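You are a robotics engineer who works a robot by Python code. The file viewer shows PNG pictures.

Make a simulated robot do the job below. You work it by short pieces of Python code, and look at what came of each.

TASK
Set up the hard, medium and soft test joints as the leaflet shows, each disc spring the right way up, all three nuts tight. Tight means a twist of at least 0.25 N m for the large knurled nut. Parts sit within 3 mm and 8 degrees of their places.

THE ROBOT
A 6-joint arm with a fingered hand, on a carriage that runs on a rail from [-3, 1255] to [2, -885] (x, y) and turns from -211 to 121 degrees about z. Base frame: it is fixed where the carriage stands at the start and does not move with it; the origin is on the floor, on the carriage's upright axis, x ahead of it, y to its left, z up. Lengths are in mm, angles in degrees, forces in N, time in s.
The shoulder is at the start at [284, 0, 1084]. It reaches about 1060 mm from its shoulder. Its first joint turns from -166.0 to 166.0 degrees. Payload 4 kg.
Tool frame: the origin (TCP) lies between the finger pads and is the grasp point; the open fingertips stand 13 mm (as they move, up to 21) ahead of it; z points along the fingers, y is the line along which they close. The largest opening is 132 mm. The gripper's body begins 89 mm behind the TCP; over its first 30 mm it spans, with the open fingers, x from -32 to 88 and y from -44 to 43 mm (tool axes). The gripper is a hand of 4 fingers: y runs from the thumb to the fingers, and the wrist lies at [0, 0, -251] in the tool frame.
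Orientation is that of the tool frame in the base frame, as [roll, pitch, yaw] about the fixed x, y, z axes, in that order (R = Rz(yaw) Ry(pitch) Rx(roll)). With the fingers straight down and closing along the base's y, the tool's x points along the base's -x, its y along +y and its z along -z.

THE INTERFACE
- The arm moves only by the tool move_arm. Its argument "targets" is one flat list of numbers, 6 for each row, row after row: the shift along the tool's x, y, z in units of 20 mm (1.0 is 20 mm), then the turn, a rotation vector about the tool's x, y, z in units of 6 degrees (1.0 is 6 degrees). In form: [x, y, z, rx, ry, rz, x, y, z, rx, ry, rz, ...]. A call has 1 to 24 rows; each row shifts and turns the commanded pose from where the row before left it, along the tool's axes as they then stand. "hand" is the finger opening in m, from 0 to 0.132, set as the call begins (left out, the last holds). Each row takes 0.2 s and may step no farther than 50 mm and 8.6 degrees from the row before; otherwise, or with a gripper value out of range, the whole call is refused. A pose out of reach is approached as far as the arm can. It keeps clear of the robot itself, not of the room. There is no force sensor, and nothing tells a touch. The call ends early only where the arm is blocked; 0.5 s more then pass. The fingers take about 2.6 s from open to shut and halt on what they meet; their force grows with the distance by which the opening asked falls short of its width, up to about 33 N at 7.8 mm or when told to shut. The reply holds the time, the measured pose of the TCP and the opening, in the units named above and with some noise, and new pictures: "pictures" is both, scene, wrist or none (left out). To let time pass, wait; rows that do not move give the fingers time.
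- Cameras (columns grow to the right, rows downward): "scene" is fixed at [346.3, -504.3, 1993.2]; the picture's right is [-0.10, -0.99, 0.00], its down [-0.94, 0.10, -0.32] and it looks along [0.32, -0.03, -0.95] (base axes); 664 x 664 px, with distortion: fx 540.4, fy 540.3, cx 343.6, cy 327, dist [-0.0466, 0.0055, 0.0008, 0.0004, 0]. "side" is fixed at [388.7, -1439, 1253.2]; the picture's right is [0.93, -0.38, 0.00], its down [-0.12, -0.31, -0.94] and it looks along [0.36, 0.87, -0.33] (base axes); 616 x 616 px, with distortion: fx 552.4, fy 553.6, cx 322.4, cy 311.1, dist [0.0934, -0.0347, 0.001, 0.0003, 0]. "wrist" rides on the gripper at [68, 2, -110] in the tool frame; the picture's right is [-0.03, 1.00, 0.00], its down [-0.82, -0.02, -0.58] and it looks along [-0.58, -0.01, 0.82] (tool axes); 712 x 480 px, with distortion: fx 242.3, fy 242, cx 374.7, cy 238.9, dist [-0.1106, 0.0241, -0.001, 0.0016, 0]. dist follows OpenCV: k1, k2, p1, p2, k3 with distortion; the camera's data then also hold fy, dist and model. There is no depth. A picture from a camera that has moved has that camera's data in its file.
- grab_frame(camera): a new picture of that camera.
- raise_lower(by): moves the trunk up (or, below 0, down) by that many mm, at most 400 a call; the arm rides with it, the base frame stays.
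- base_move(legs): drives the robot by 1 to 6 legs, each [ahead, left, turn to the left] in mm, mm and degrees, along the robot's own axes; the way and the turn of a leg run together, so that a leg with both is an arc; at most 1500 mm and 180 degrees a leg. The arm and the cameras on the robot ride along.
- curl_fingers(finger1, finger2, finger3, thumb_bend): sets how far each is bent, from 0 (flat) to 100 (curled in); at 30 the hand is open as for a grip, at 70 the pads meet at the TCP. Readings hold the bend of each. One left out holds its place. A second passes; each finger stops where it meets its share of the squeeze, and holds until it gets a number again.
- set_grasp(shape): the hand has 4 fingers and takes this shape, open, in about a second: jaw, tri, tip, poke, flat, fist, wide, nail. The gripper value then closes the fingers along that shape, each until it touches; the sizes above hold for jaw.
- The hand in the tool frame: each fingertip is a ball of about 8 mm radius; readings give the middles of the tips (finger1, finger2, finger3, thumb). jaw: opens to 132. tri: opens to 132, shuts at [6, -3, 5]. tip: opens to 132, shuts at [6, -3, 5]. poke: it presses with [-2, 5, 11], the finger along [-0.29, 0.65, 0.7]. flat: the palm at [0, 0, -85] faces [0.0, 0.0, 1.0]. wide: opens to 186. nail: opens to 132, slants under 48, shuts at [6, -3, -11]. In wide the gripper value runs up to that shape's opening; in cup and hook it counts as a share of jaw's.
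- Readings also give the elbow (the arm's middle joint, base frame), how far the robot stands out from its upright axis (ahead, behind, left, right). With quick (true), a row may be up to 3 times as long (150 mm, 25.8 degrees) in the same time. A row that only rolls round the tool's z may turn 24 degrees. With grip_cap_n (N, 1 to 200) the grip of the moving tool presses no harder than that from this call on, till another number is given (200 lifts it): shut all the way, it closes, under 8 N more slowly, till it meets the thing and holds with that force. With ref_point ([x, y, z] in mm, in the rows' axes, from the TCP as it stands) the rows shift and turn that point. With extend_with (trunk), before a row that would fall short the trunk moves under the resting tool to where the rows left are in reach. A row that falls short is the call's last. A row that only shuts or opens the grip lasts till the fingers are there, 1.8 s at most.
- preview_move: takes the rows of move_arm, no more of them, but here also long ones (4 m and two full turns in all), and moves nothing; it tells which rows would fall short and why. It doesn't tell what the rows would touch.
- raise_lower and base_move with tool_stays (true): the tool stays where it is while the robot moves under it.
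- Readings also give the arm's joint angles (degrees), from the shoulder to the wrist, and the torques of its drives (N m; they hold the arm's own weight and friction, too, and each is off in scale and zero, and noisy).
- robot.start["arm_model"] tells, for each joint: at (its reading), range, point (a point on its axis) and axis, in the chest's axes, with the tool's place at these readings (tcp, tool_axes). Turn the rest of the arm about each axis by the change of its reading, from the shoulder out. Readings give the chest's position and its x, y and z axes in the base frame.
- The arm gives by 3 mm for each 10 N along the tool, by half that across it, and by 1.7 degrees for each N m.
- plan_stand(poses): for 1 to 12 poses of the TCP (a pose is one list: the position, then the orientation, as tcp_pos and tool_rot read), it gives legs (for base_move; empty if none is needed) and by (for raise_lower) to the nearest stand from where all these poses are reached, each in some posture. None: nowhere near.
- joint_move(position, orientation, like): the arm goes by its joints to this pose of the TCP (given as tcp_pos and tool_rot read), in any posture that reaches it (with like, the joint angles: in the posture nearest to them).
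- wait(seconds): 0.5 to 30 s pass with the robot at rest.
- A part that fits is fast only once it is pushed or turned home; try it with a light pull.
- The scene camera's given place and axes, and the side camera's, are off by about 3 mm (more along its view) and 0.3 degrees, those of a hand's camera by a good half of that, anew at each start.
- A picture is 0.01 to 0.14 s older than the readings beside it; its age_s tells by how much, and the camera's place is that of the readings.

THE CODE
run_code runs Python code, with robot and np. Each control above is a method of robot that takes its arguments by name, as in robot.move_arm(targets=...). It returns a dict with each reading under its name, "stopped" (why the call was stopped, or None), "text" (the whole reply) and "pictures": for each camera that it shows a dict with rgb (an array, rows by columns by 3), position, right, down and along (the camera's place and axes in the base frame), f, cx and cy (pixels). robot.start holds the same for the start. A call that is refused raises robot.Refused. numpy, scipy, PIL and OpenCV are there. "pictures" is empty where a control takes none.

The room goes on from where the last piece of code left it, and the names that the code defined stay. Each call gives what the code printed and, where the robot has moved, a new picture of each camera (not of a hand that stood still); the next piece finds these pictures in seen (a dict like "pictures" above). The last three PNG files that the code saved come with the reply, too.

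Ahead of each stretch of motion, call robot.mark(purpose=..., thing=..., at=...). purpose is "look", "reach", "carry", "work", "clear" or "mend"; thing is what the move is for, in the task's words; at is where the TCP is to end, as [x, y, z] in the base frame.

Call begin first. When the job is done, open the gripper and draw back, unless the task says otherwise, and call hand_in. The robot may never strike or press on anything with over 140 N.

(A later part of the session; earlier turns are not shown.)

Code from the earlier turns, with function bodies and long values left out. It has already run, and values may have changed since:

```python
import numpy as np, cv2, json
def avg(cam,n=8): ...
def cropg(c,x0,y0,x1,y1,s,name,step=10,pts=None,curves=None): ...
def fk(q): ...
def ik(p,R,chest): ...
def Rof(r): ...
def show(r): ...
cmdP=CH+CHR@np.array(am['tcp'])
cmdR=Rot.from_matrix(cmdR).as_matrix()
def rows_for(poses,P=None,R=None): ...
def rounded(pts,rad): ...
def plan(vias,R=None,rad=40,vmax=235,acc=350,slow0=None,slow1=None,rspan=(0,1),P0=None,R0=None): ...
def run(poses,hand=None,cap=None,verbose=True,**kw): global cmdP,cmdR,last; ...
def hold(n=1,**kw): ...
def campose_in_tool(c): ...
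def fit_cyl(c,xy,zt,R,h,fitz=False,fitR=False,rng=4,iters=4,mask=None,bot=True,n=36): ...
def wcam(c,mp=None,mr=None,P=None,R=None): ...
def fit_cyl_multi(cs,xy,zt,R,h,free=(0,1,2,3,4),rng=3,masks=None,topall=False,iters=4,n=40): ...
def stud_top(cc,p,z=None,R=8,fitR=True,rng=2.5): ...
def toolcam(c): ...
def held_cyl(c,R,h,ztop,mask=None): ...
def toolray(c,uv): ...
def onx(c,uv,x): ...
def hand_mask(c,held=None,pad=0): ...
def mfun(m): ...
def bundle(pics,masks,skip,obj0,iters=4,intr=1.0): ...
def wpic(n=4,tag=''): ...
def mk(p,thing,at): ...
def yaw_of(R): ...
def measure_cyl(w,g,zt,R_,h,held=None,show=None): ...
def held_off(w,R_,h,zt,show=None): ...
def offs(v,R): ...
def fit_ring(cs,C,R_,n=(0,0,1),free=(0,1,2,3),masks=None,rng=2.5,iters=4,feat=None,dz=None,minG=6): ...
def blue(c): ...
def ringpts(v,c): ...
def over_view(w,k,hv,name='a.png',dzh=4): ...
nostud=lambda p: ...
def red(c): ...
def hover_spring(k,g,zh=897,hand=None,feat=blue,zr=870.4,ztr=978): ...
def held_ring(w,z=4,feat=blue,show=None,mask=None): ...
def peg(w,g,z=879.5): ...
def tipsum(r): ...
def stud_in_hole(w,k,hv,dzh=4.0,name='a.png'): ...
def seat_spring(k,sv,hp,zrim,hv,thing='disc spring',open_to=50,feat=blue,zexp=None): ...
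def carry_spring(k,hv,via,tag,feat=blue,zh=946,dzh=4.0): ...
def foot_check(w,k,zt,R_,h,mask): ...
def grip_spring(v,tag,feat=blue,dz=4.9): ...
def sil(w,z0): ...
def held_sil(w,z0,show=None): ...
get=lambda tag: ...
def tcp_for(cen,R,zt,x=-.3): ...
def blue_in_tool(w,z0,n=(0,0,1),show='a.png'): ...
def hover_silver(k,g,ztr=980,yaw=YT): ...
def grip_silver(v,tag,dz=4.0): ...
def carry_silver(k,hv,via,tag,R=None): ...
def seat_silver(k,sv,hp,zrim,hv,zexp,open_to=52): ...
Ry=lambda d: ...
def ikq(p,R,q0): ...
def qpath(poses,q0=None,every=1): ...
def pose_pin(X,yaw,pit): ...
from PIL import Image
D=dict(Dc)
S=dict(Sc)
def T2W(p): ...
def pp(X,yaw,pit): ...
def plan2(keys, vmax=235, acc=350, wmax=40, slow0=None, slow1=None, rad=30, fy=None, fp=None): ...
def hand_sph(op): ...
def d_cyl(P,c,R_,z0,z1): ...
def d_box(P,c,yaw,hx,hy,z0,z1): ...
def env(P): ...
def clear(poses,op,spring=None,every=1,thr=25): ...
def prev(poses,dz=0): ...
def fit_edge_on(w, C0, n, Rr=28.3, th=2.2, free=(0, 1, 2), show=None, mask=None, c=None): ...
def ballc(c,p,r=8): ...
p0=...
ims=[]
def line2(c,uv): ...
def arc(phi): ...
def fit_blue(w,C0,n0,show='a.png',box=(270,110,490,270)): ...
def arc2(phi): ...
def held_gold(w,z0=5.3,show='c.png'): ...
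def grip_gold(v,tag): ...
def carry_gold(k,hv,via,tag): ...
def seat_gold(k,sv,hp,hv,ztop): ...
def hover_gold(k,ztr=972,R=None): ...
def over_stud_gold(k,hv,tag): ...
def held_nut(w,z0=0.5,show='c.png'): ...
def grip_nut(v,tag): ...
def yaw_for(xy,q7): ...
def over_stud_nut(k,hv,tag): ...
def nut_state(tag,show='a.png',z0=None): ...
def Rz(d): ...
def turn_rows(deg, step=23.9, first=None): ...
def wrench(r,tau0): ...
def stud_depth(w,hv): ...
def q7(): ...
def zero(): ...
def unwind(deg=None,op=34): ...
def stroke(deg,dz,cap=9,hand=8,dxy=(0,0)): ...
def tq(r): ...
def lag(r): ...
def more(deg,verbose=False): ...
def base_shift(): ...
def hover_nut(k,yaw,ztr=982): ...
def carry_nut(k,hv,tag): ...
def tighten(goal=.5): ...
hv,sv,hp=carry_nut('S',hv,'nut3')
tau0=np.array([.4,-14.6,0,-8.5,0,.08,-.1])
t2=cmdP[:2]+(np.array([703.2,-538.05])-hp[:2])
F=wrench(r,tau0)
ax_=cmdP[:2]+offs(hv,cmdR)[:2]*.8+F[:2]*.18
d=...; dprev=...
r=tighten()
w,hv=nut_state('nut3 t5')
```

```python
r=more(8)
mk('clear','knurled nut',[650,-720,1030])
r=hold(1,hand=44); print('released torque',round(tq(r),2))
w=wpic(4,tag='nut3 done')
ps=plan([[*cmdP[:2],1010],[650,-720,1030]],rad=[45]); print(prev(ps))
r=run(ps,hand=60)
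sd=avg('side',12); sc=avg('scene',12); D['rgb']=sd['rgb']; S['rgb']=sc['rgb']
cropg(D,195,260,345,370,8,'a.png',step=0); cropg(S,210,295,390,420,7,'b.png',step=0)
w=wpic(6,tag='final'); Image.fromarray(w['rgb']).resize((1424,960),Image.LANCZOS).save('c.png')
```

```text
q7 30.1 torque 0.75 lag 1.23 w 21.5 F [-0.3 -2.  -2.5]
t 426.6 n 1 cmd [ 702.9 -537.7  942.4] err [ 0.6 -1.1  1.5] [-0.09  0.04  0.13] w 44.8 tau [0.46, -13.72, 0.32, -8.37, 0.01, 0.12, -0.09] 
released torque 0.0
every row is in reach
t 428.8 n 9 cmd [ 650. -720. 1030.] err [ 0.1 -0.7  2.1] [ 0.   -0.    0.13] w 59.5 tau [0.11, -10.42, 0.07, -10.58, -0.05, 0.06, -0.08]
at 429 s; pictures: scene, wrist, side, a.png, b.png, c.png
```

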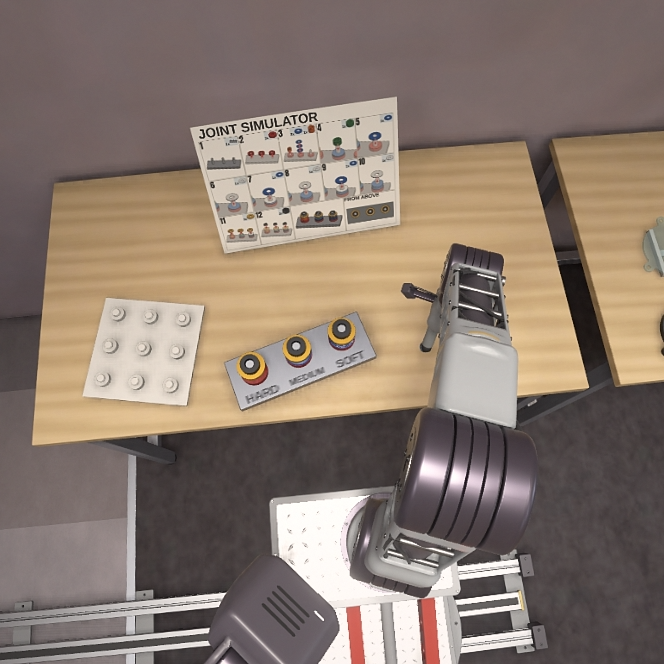

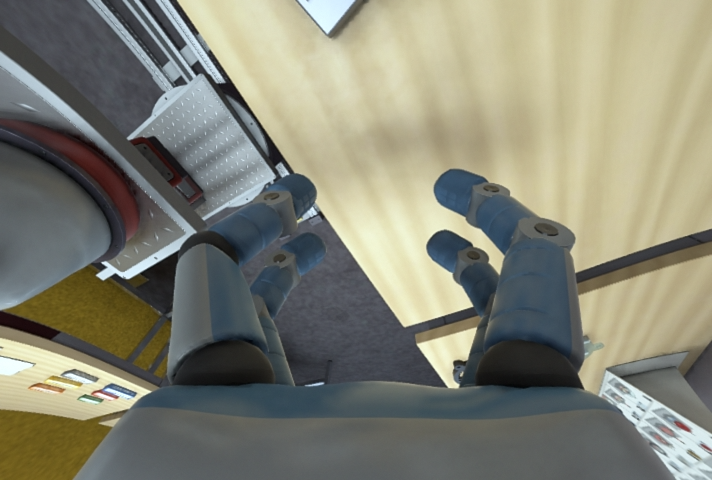

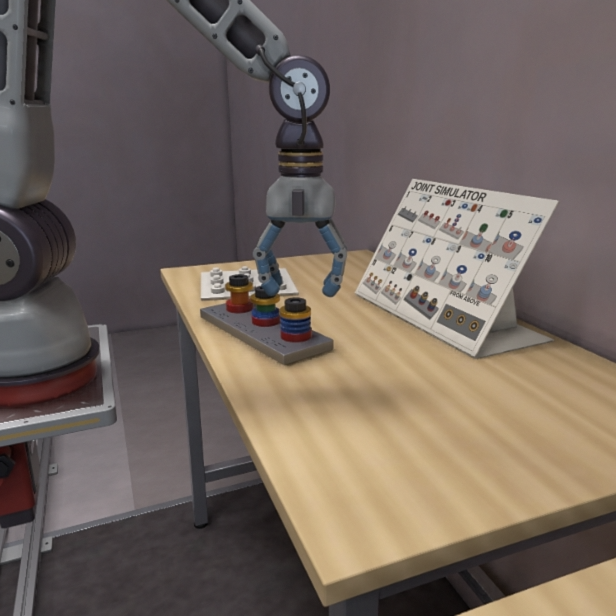

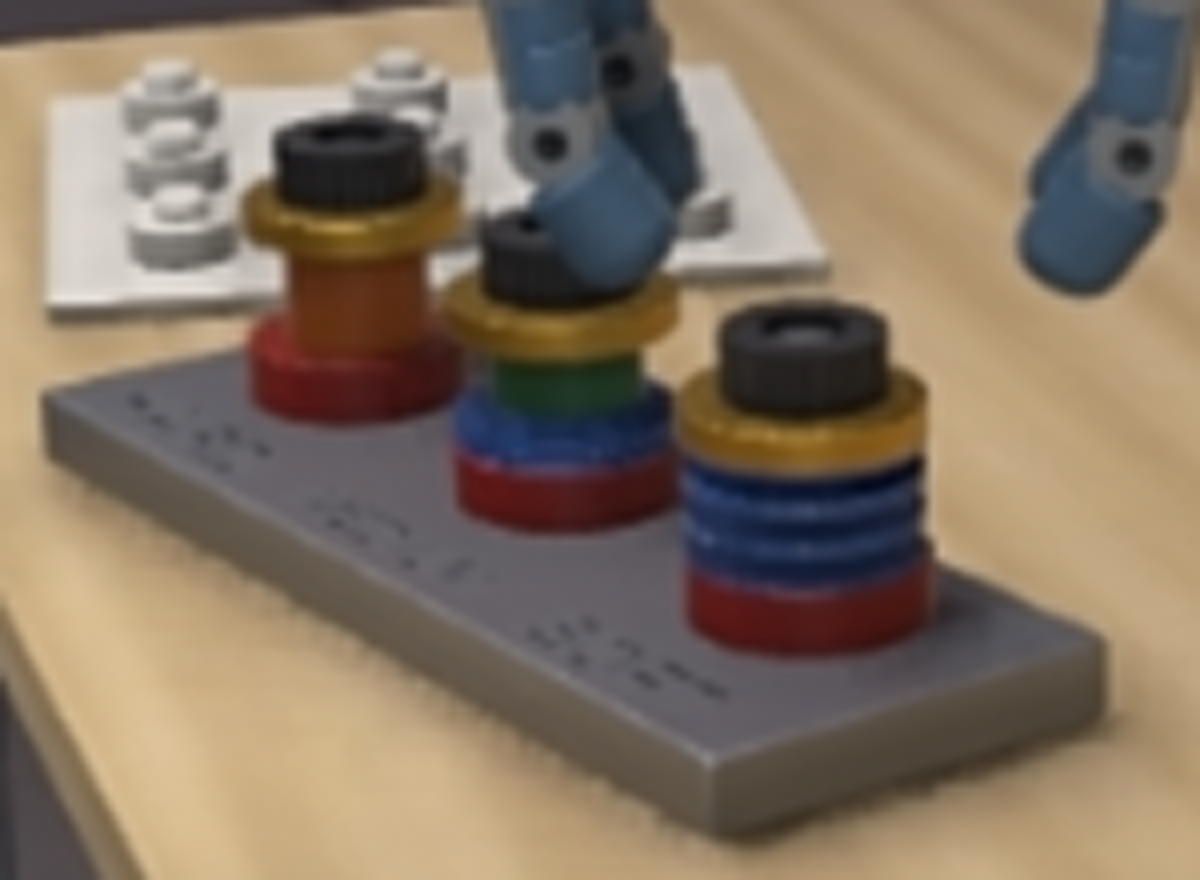

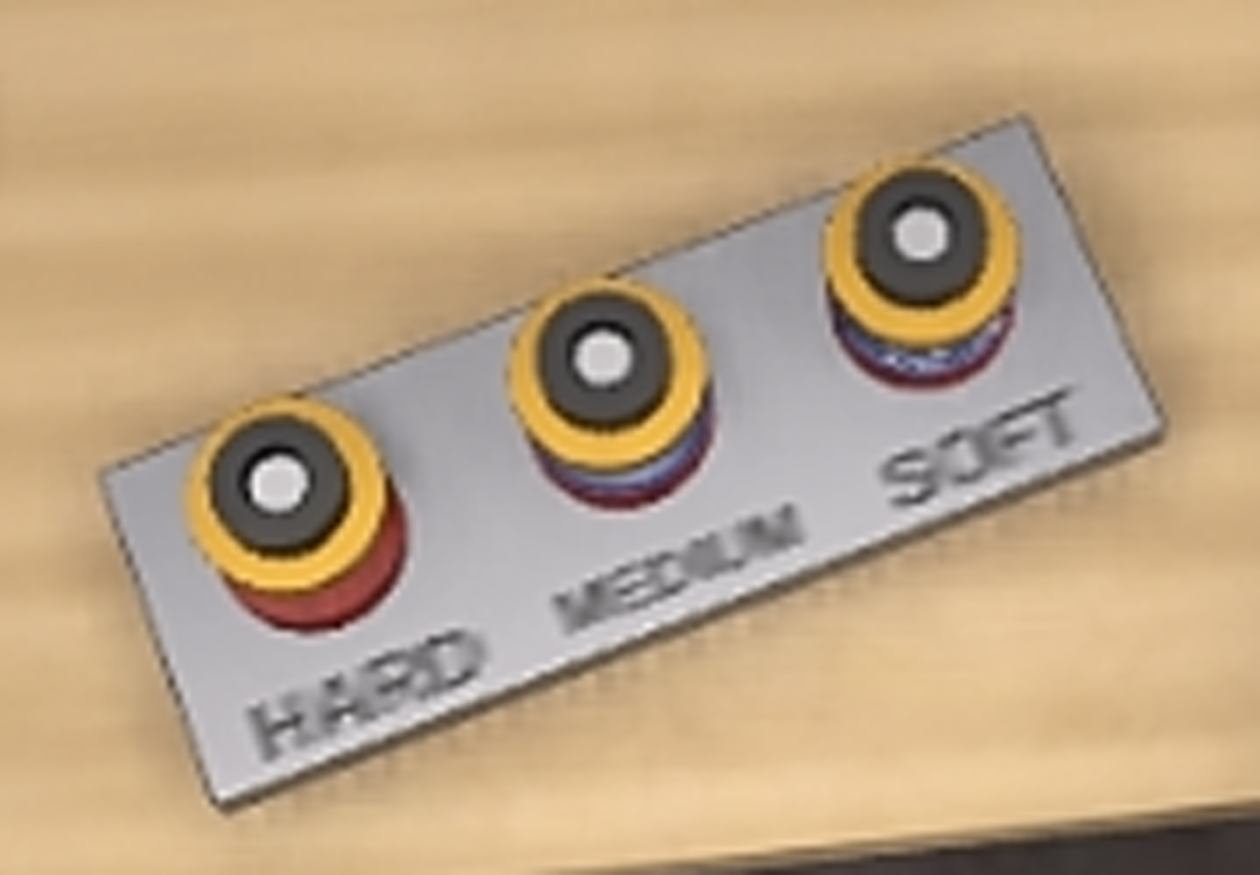

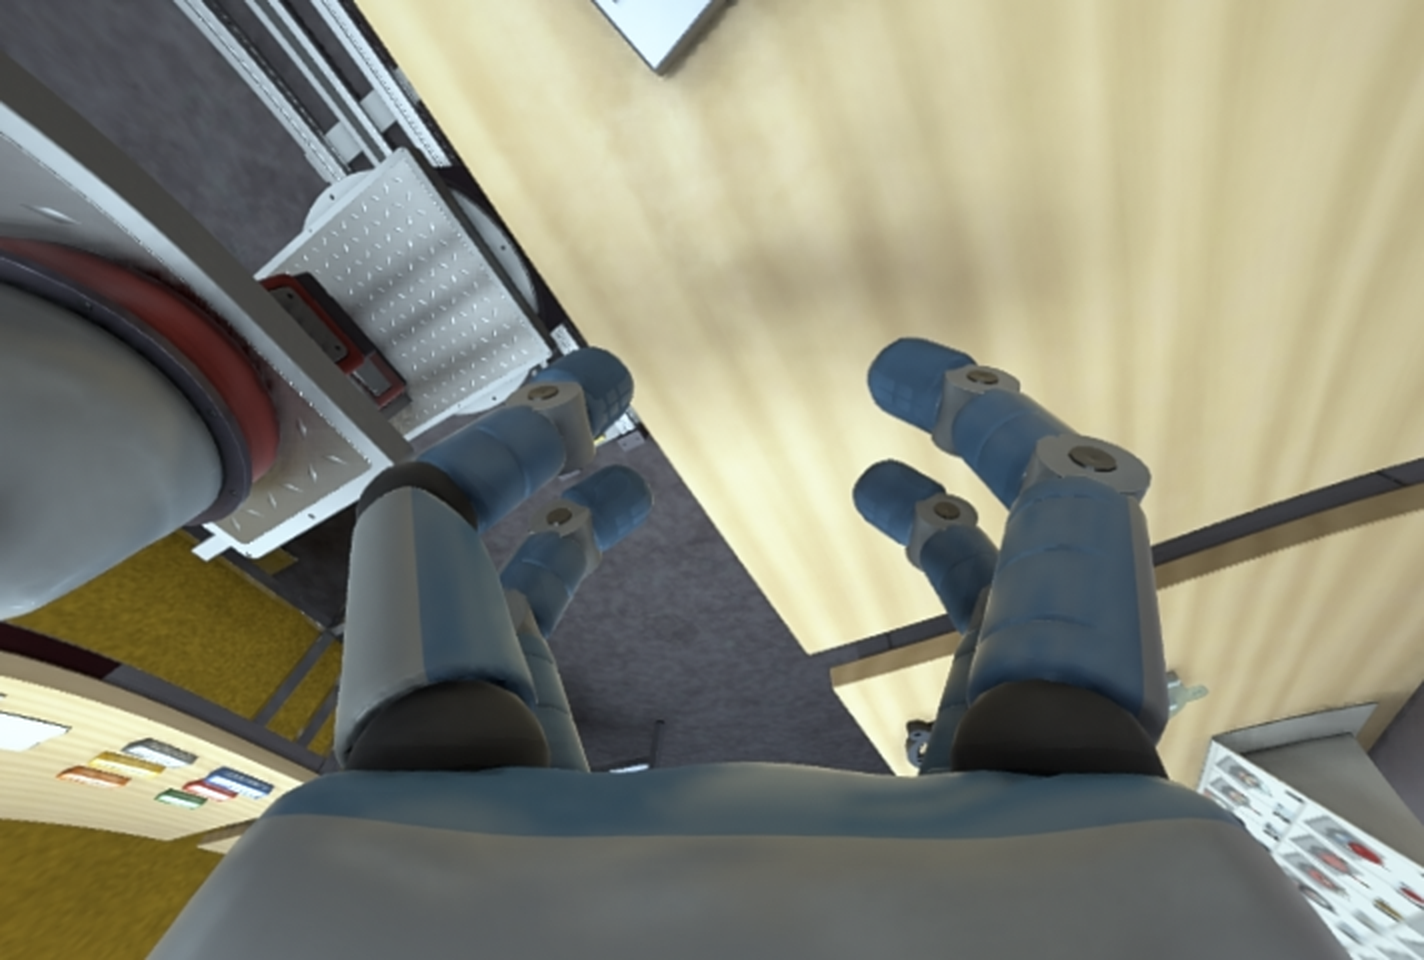

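```python
A=cv2.cvtColor(p0['scene']['rgb'],cv2.COLOR_RGB2GRAY).astype(np.float32); B=cv2.cvtColor(sc['rgb'],cv2.COLOR_RGB2GRAY).astype(np.float32)
for nm,(x0,y0,x1,y1) in dict(leaflet=(200,105,400,250),base_left=(218,385,285,415),base_right=(330,340,385,372),tray_corner=(78,385,100,403),tray_back=(190,296,210,315)).items():
    M=np.eye(2,3,dtype=np.float32); cv2.findTransformECC(A[y0:y1,x0:x1],B[y0:y1,x0:x1],M,cv2.MOTION_TRANSLATION,(3,50,1e-5),None,1); print(nm,M[:,2].round(2))
ims=[]
for tag in('nut1 done','nut2 done','nut3 done'):
    ww=get(tag); w2=dict(ww); w2['rgb']=(255*(ww['rgb']/255.)**.6).astype(np.uint8); ims.append(cropg(w2,315,135,440,275,4,None,step=0))
Image.fromarray(np.hstack(ims)).save('a.png')
```

```text
Traceback (most recent call last):
  File "code147", line 1, in <module>
    A=cv2.cvtColor(p0['scene']['rgb'],cv2.COLOR_RGB2GRAY).astype(np.float32); B=cv2.cvtColor(sc['rgb'],cv2.COLOR_RGB2GRAY).astype(np.float32)
                   ~~^^^^^^^^^
IndexError: only integers, slices (`:`), ellipsis (`...`), numpy.newaxis (`None`) and integer or boolean arrays are valid indices
at 429 s; pictures: none, as the robot has not moved
```

```python
A=cv2.cvtColor(robot.start['pictures']['scene']['rgb'],cv2.COLOR_RGB2GRAY).astype(np.float32); B=cv2.cvtColor(sc['rgb'],cv2.COLOR_RGB2GRAY).astype(np.float32)
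for nm,(x0,y0,x1,y1) in dict(leaflet=(200,105,400,250),base_left=(218,388,285,415),base_right=(335,348,385,372),tray_corner=(78,391,96,405),tray_back=(194,296,210,312)).items():
    M=np.eye(2,3,dtype=np.float32); cv2.findTransformECC(A[y0:y1,x0:x1],B[y0:y1,x0:x1],M,cv2.MOTION_TRANSLATION,(3,50,1e-5),None,1); print(nm,M[:,2].round(2))
ims=[]
for tag in('nut1 done','nut2 done','nut3 done'):
    ww=get(tag); w2=dict(ww); w2['rgb']=(255*(ww['rgb']/255.)**.6).astype(np.uint8); ims.append(cropg(w2,315,135,440,275,4,None,step=0))
Image.fromarray(np.hstack(ims)).save('a.png')
```

```text
leaflet [ 0. -0.]
base_left [ 0.04 -0.01]
base_right [-0.23  0.23]
tray_corner [0.04 0.03]
tray_back [-0.08 -0.04]
at 429 s; pictures: a.png
```

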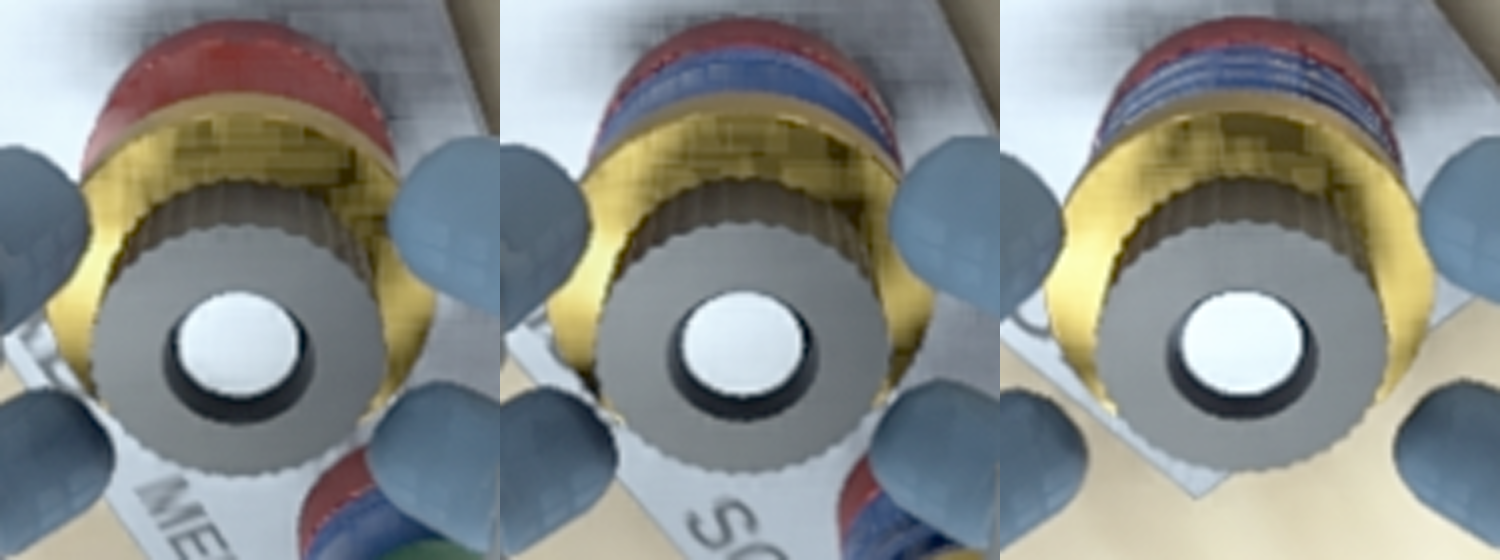

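Request:
hand_in()

```text
Handed in.
```

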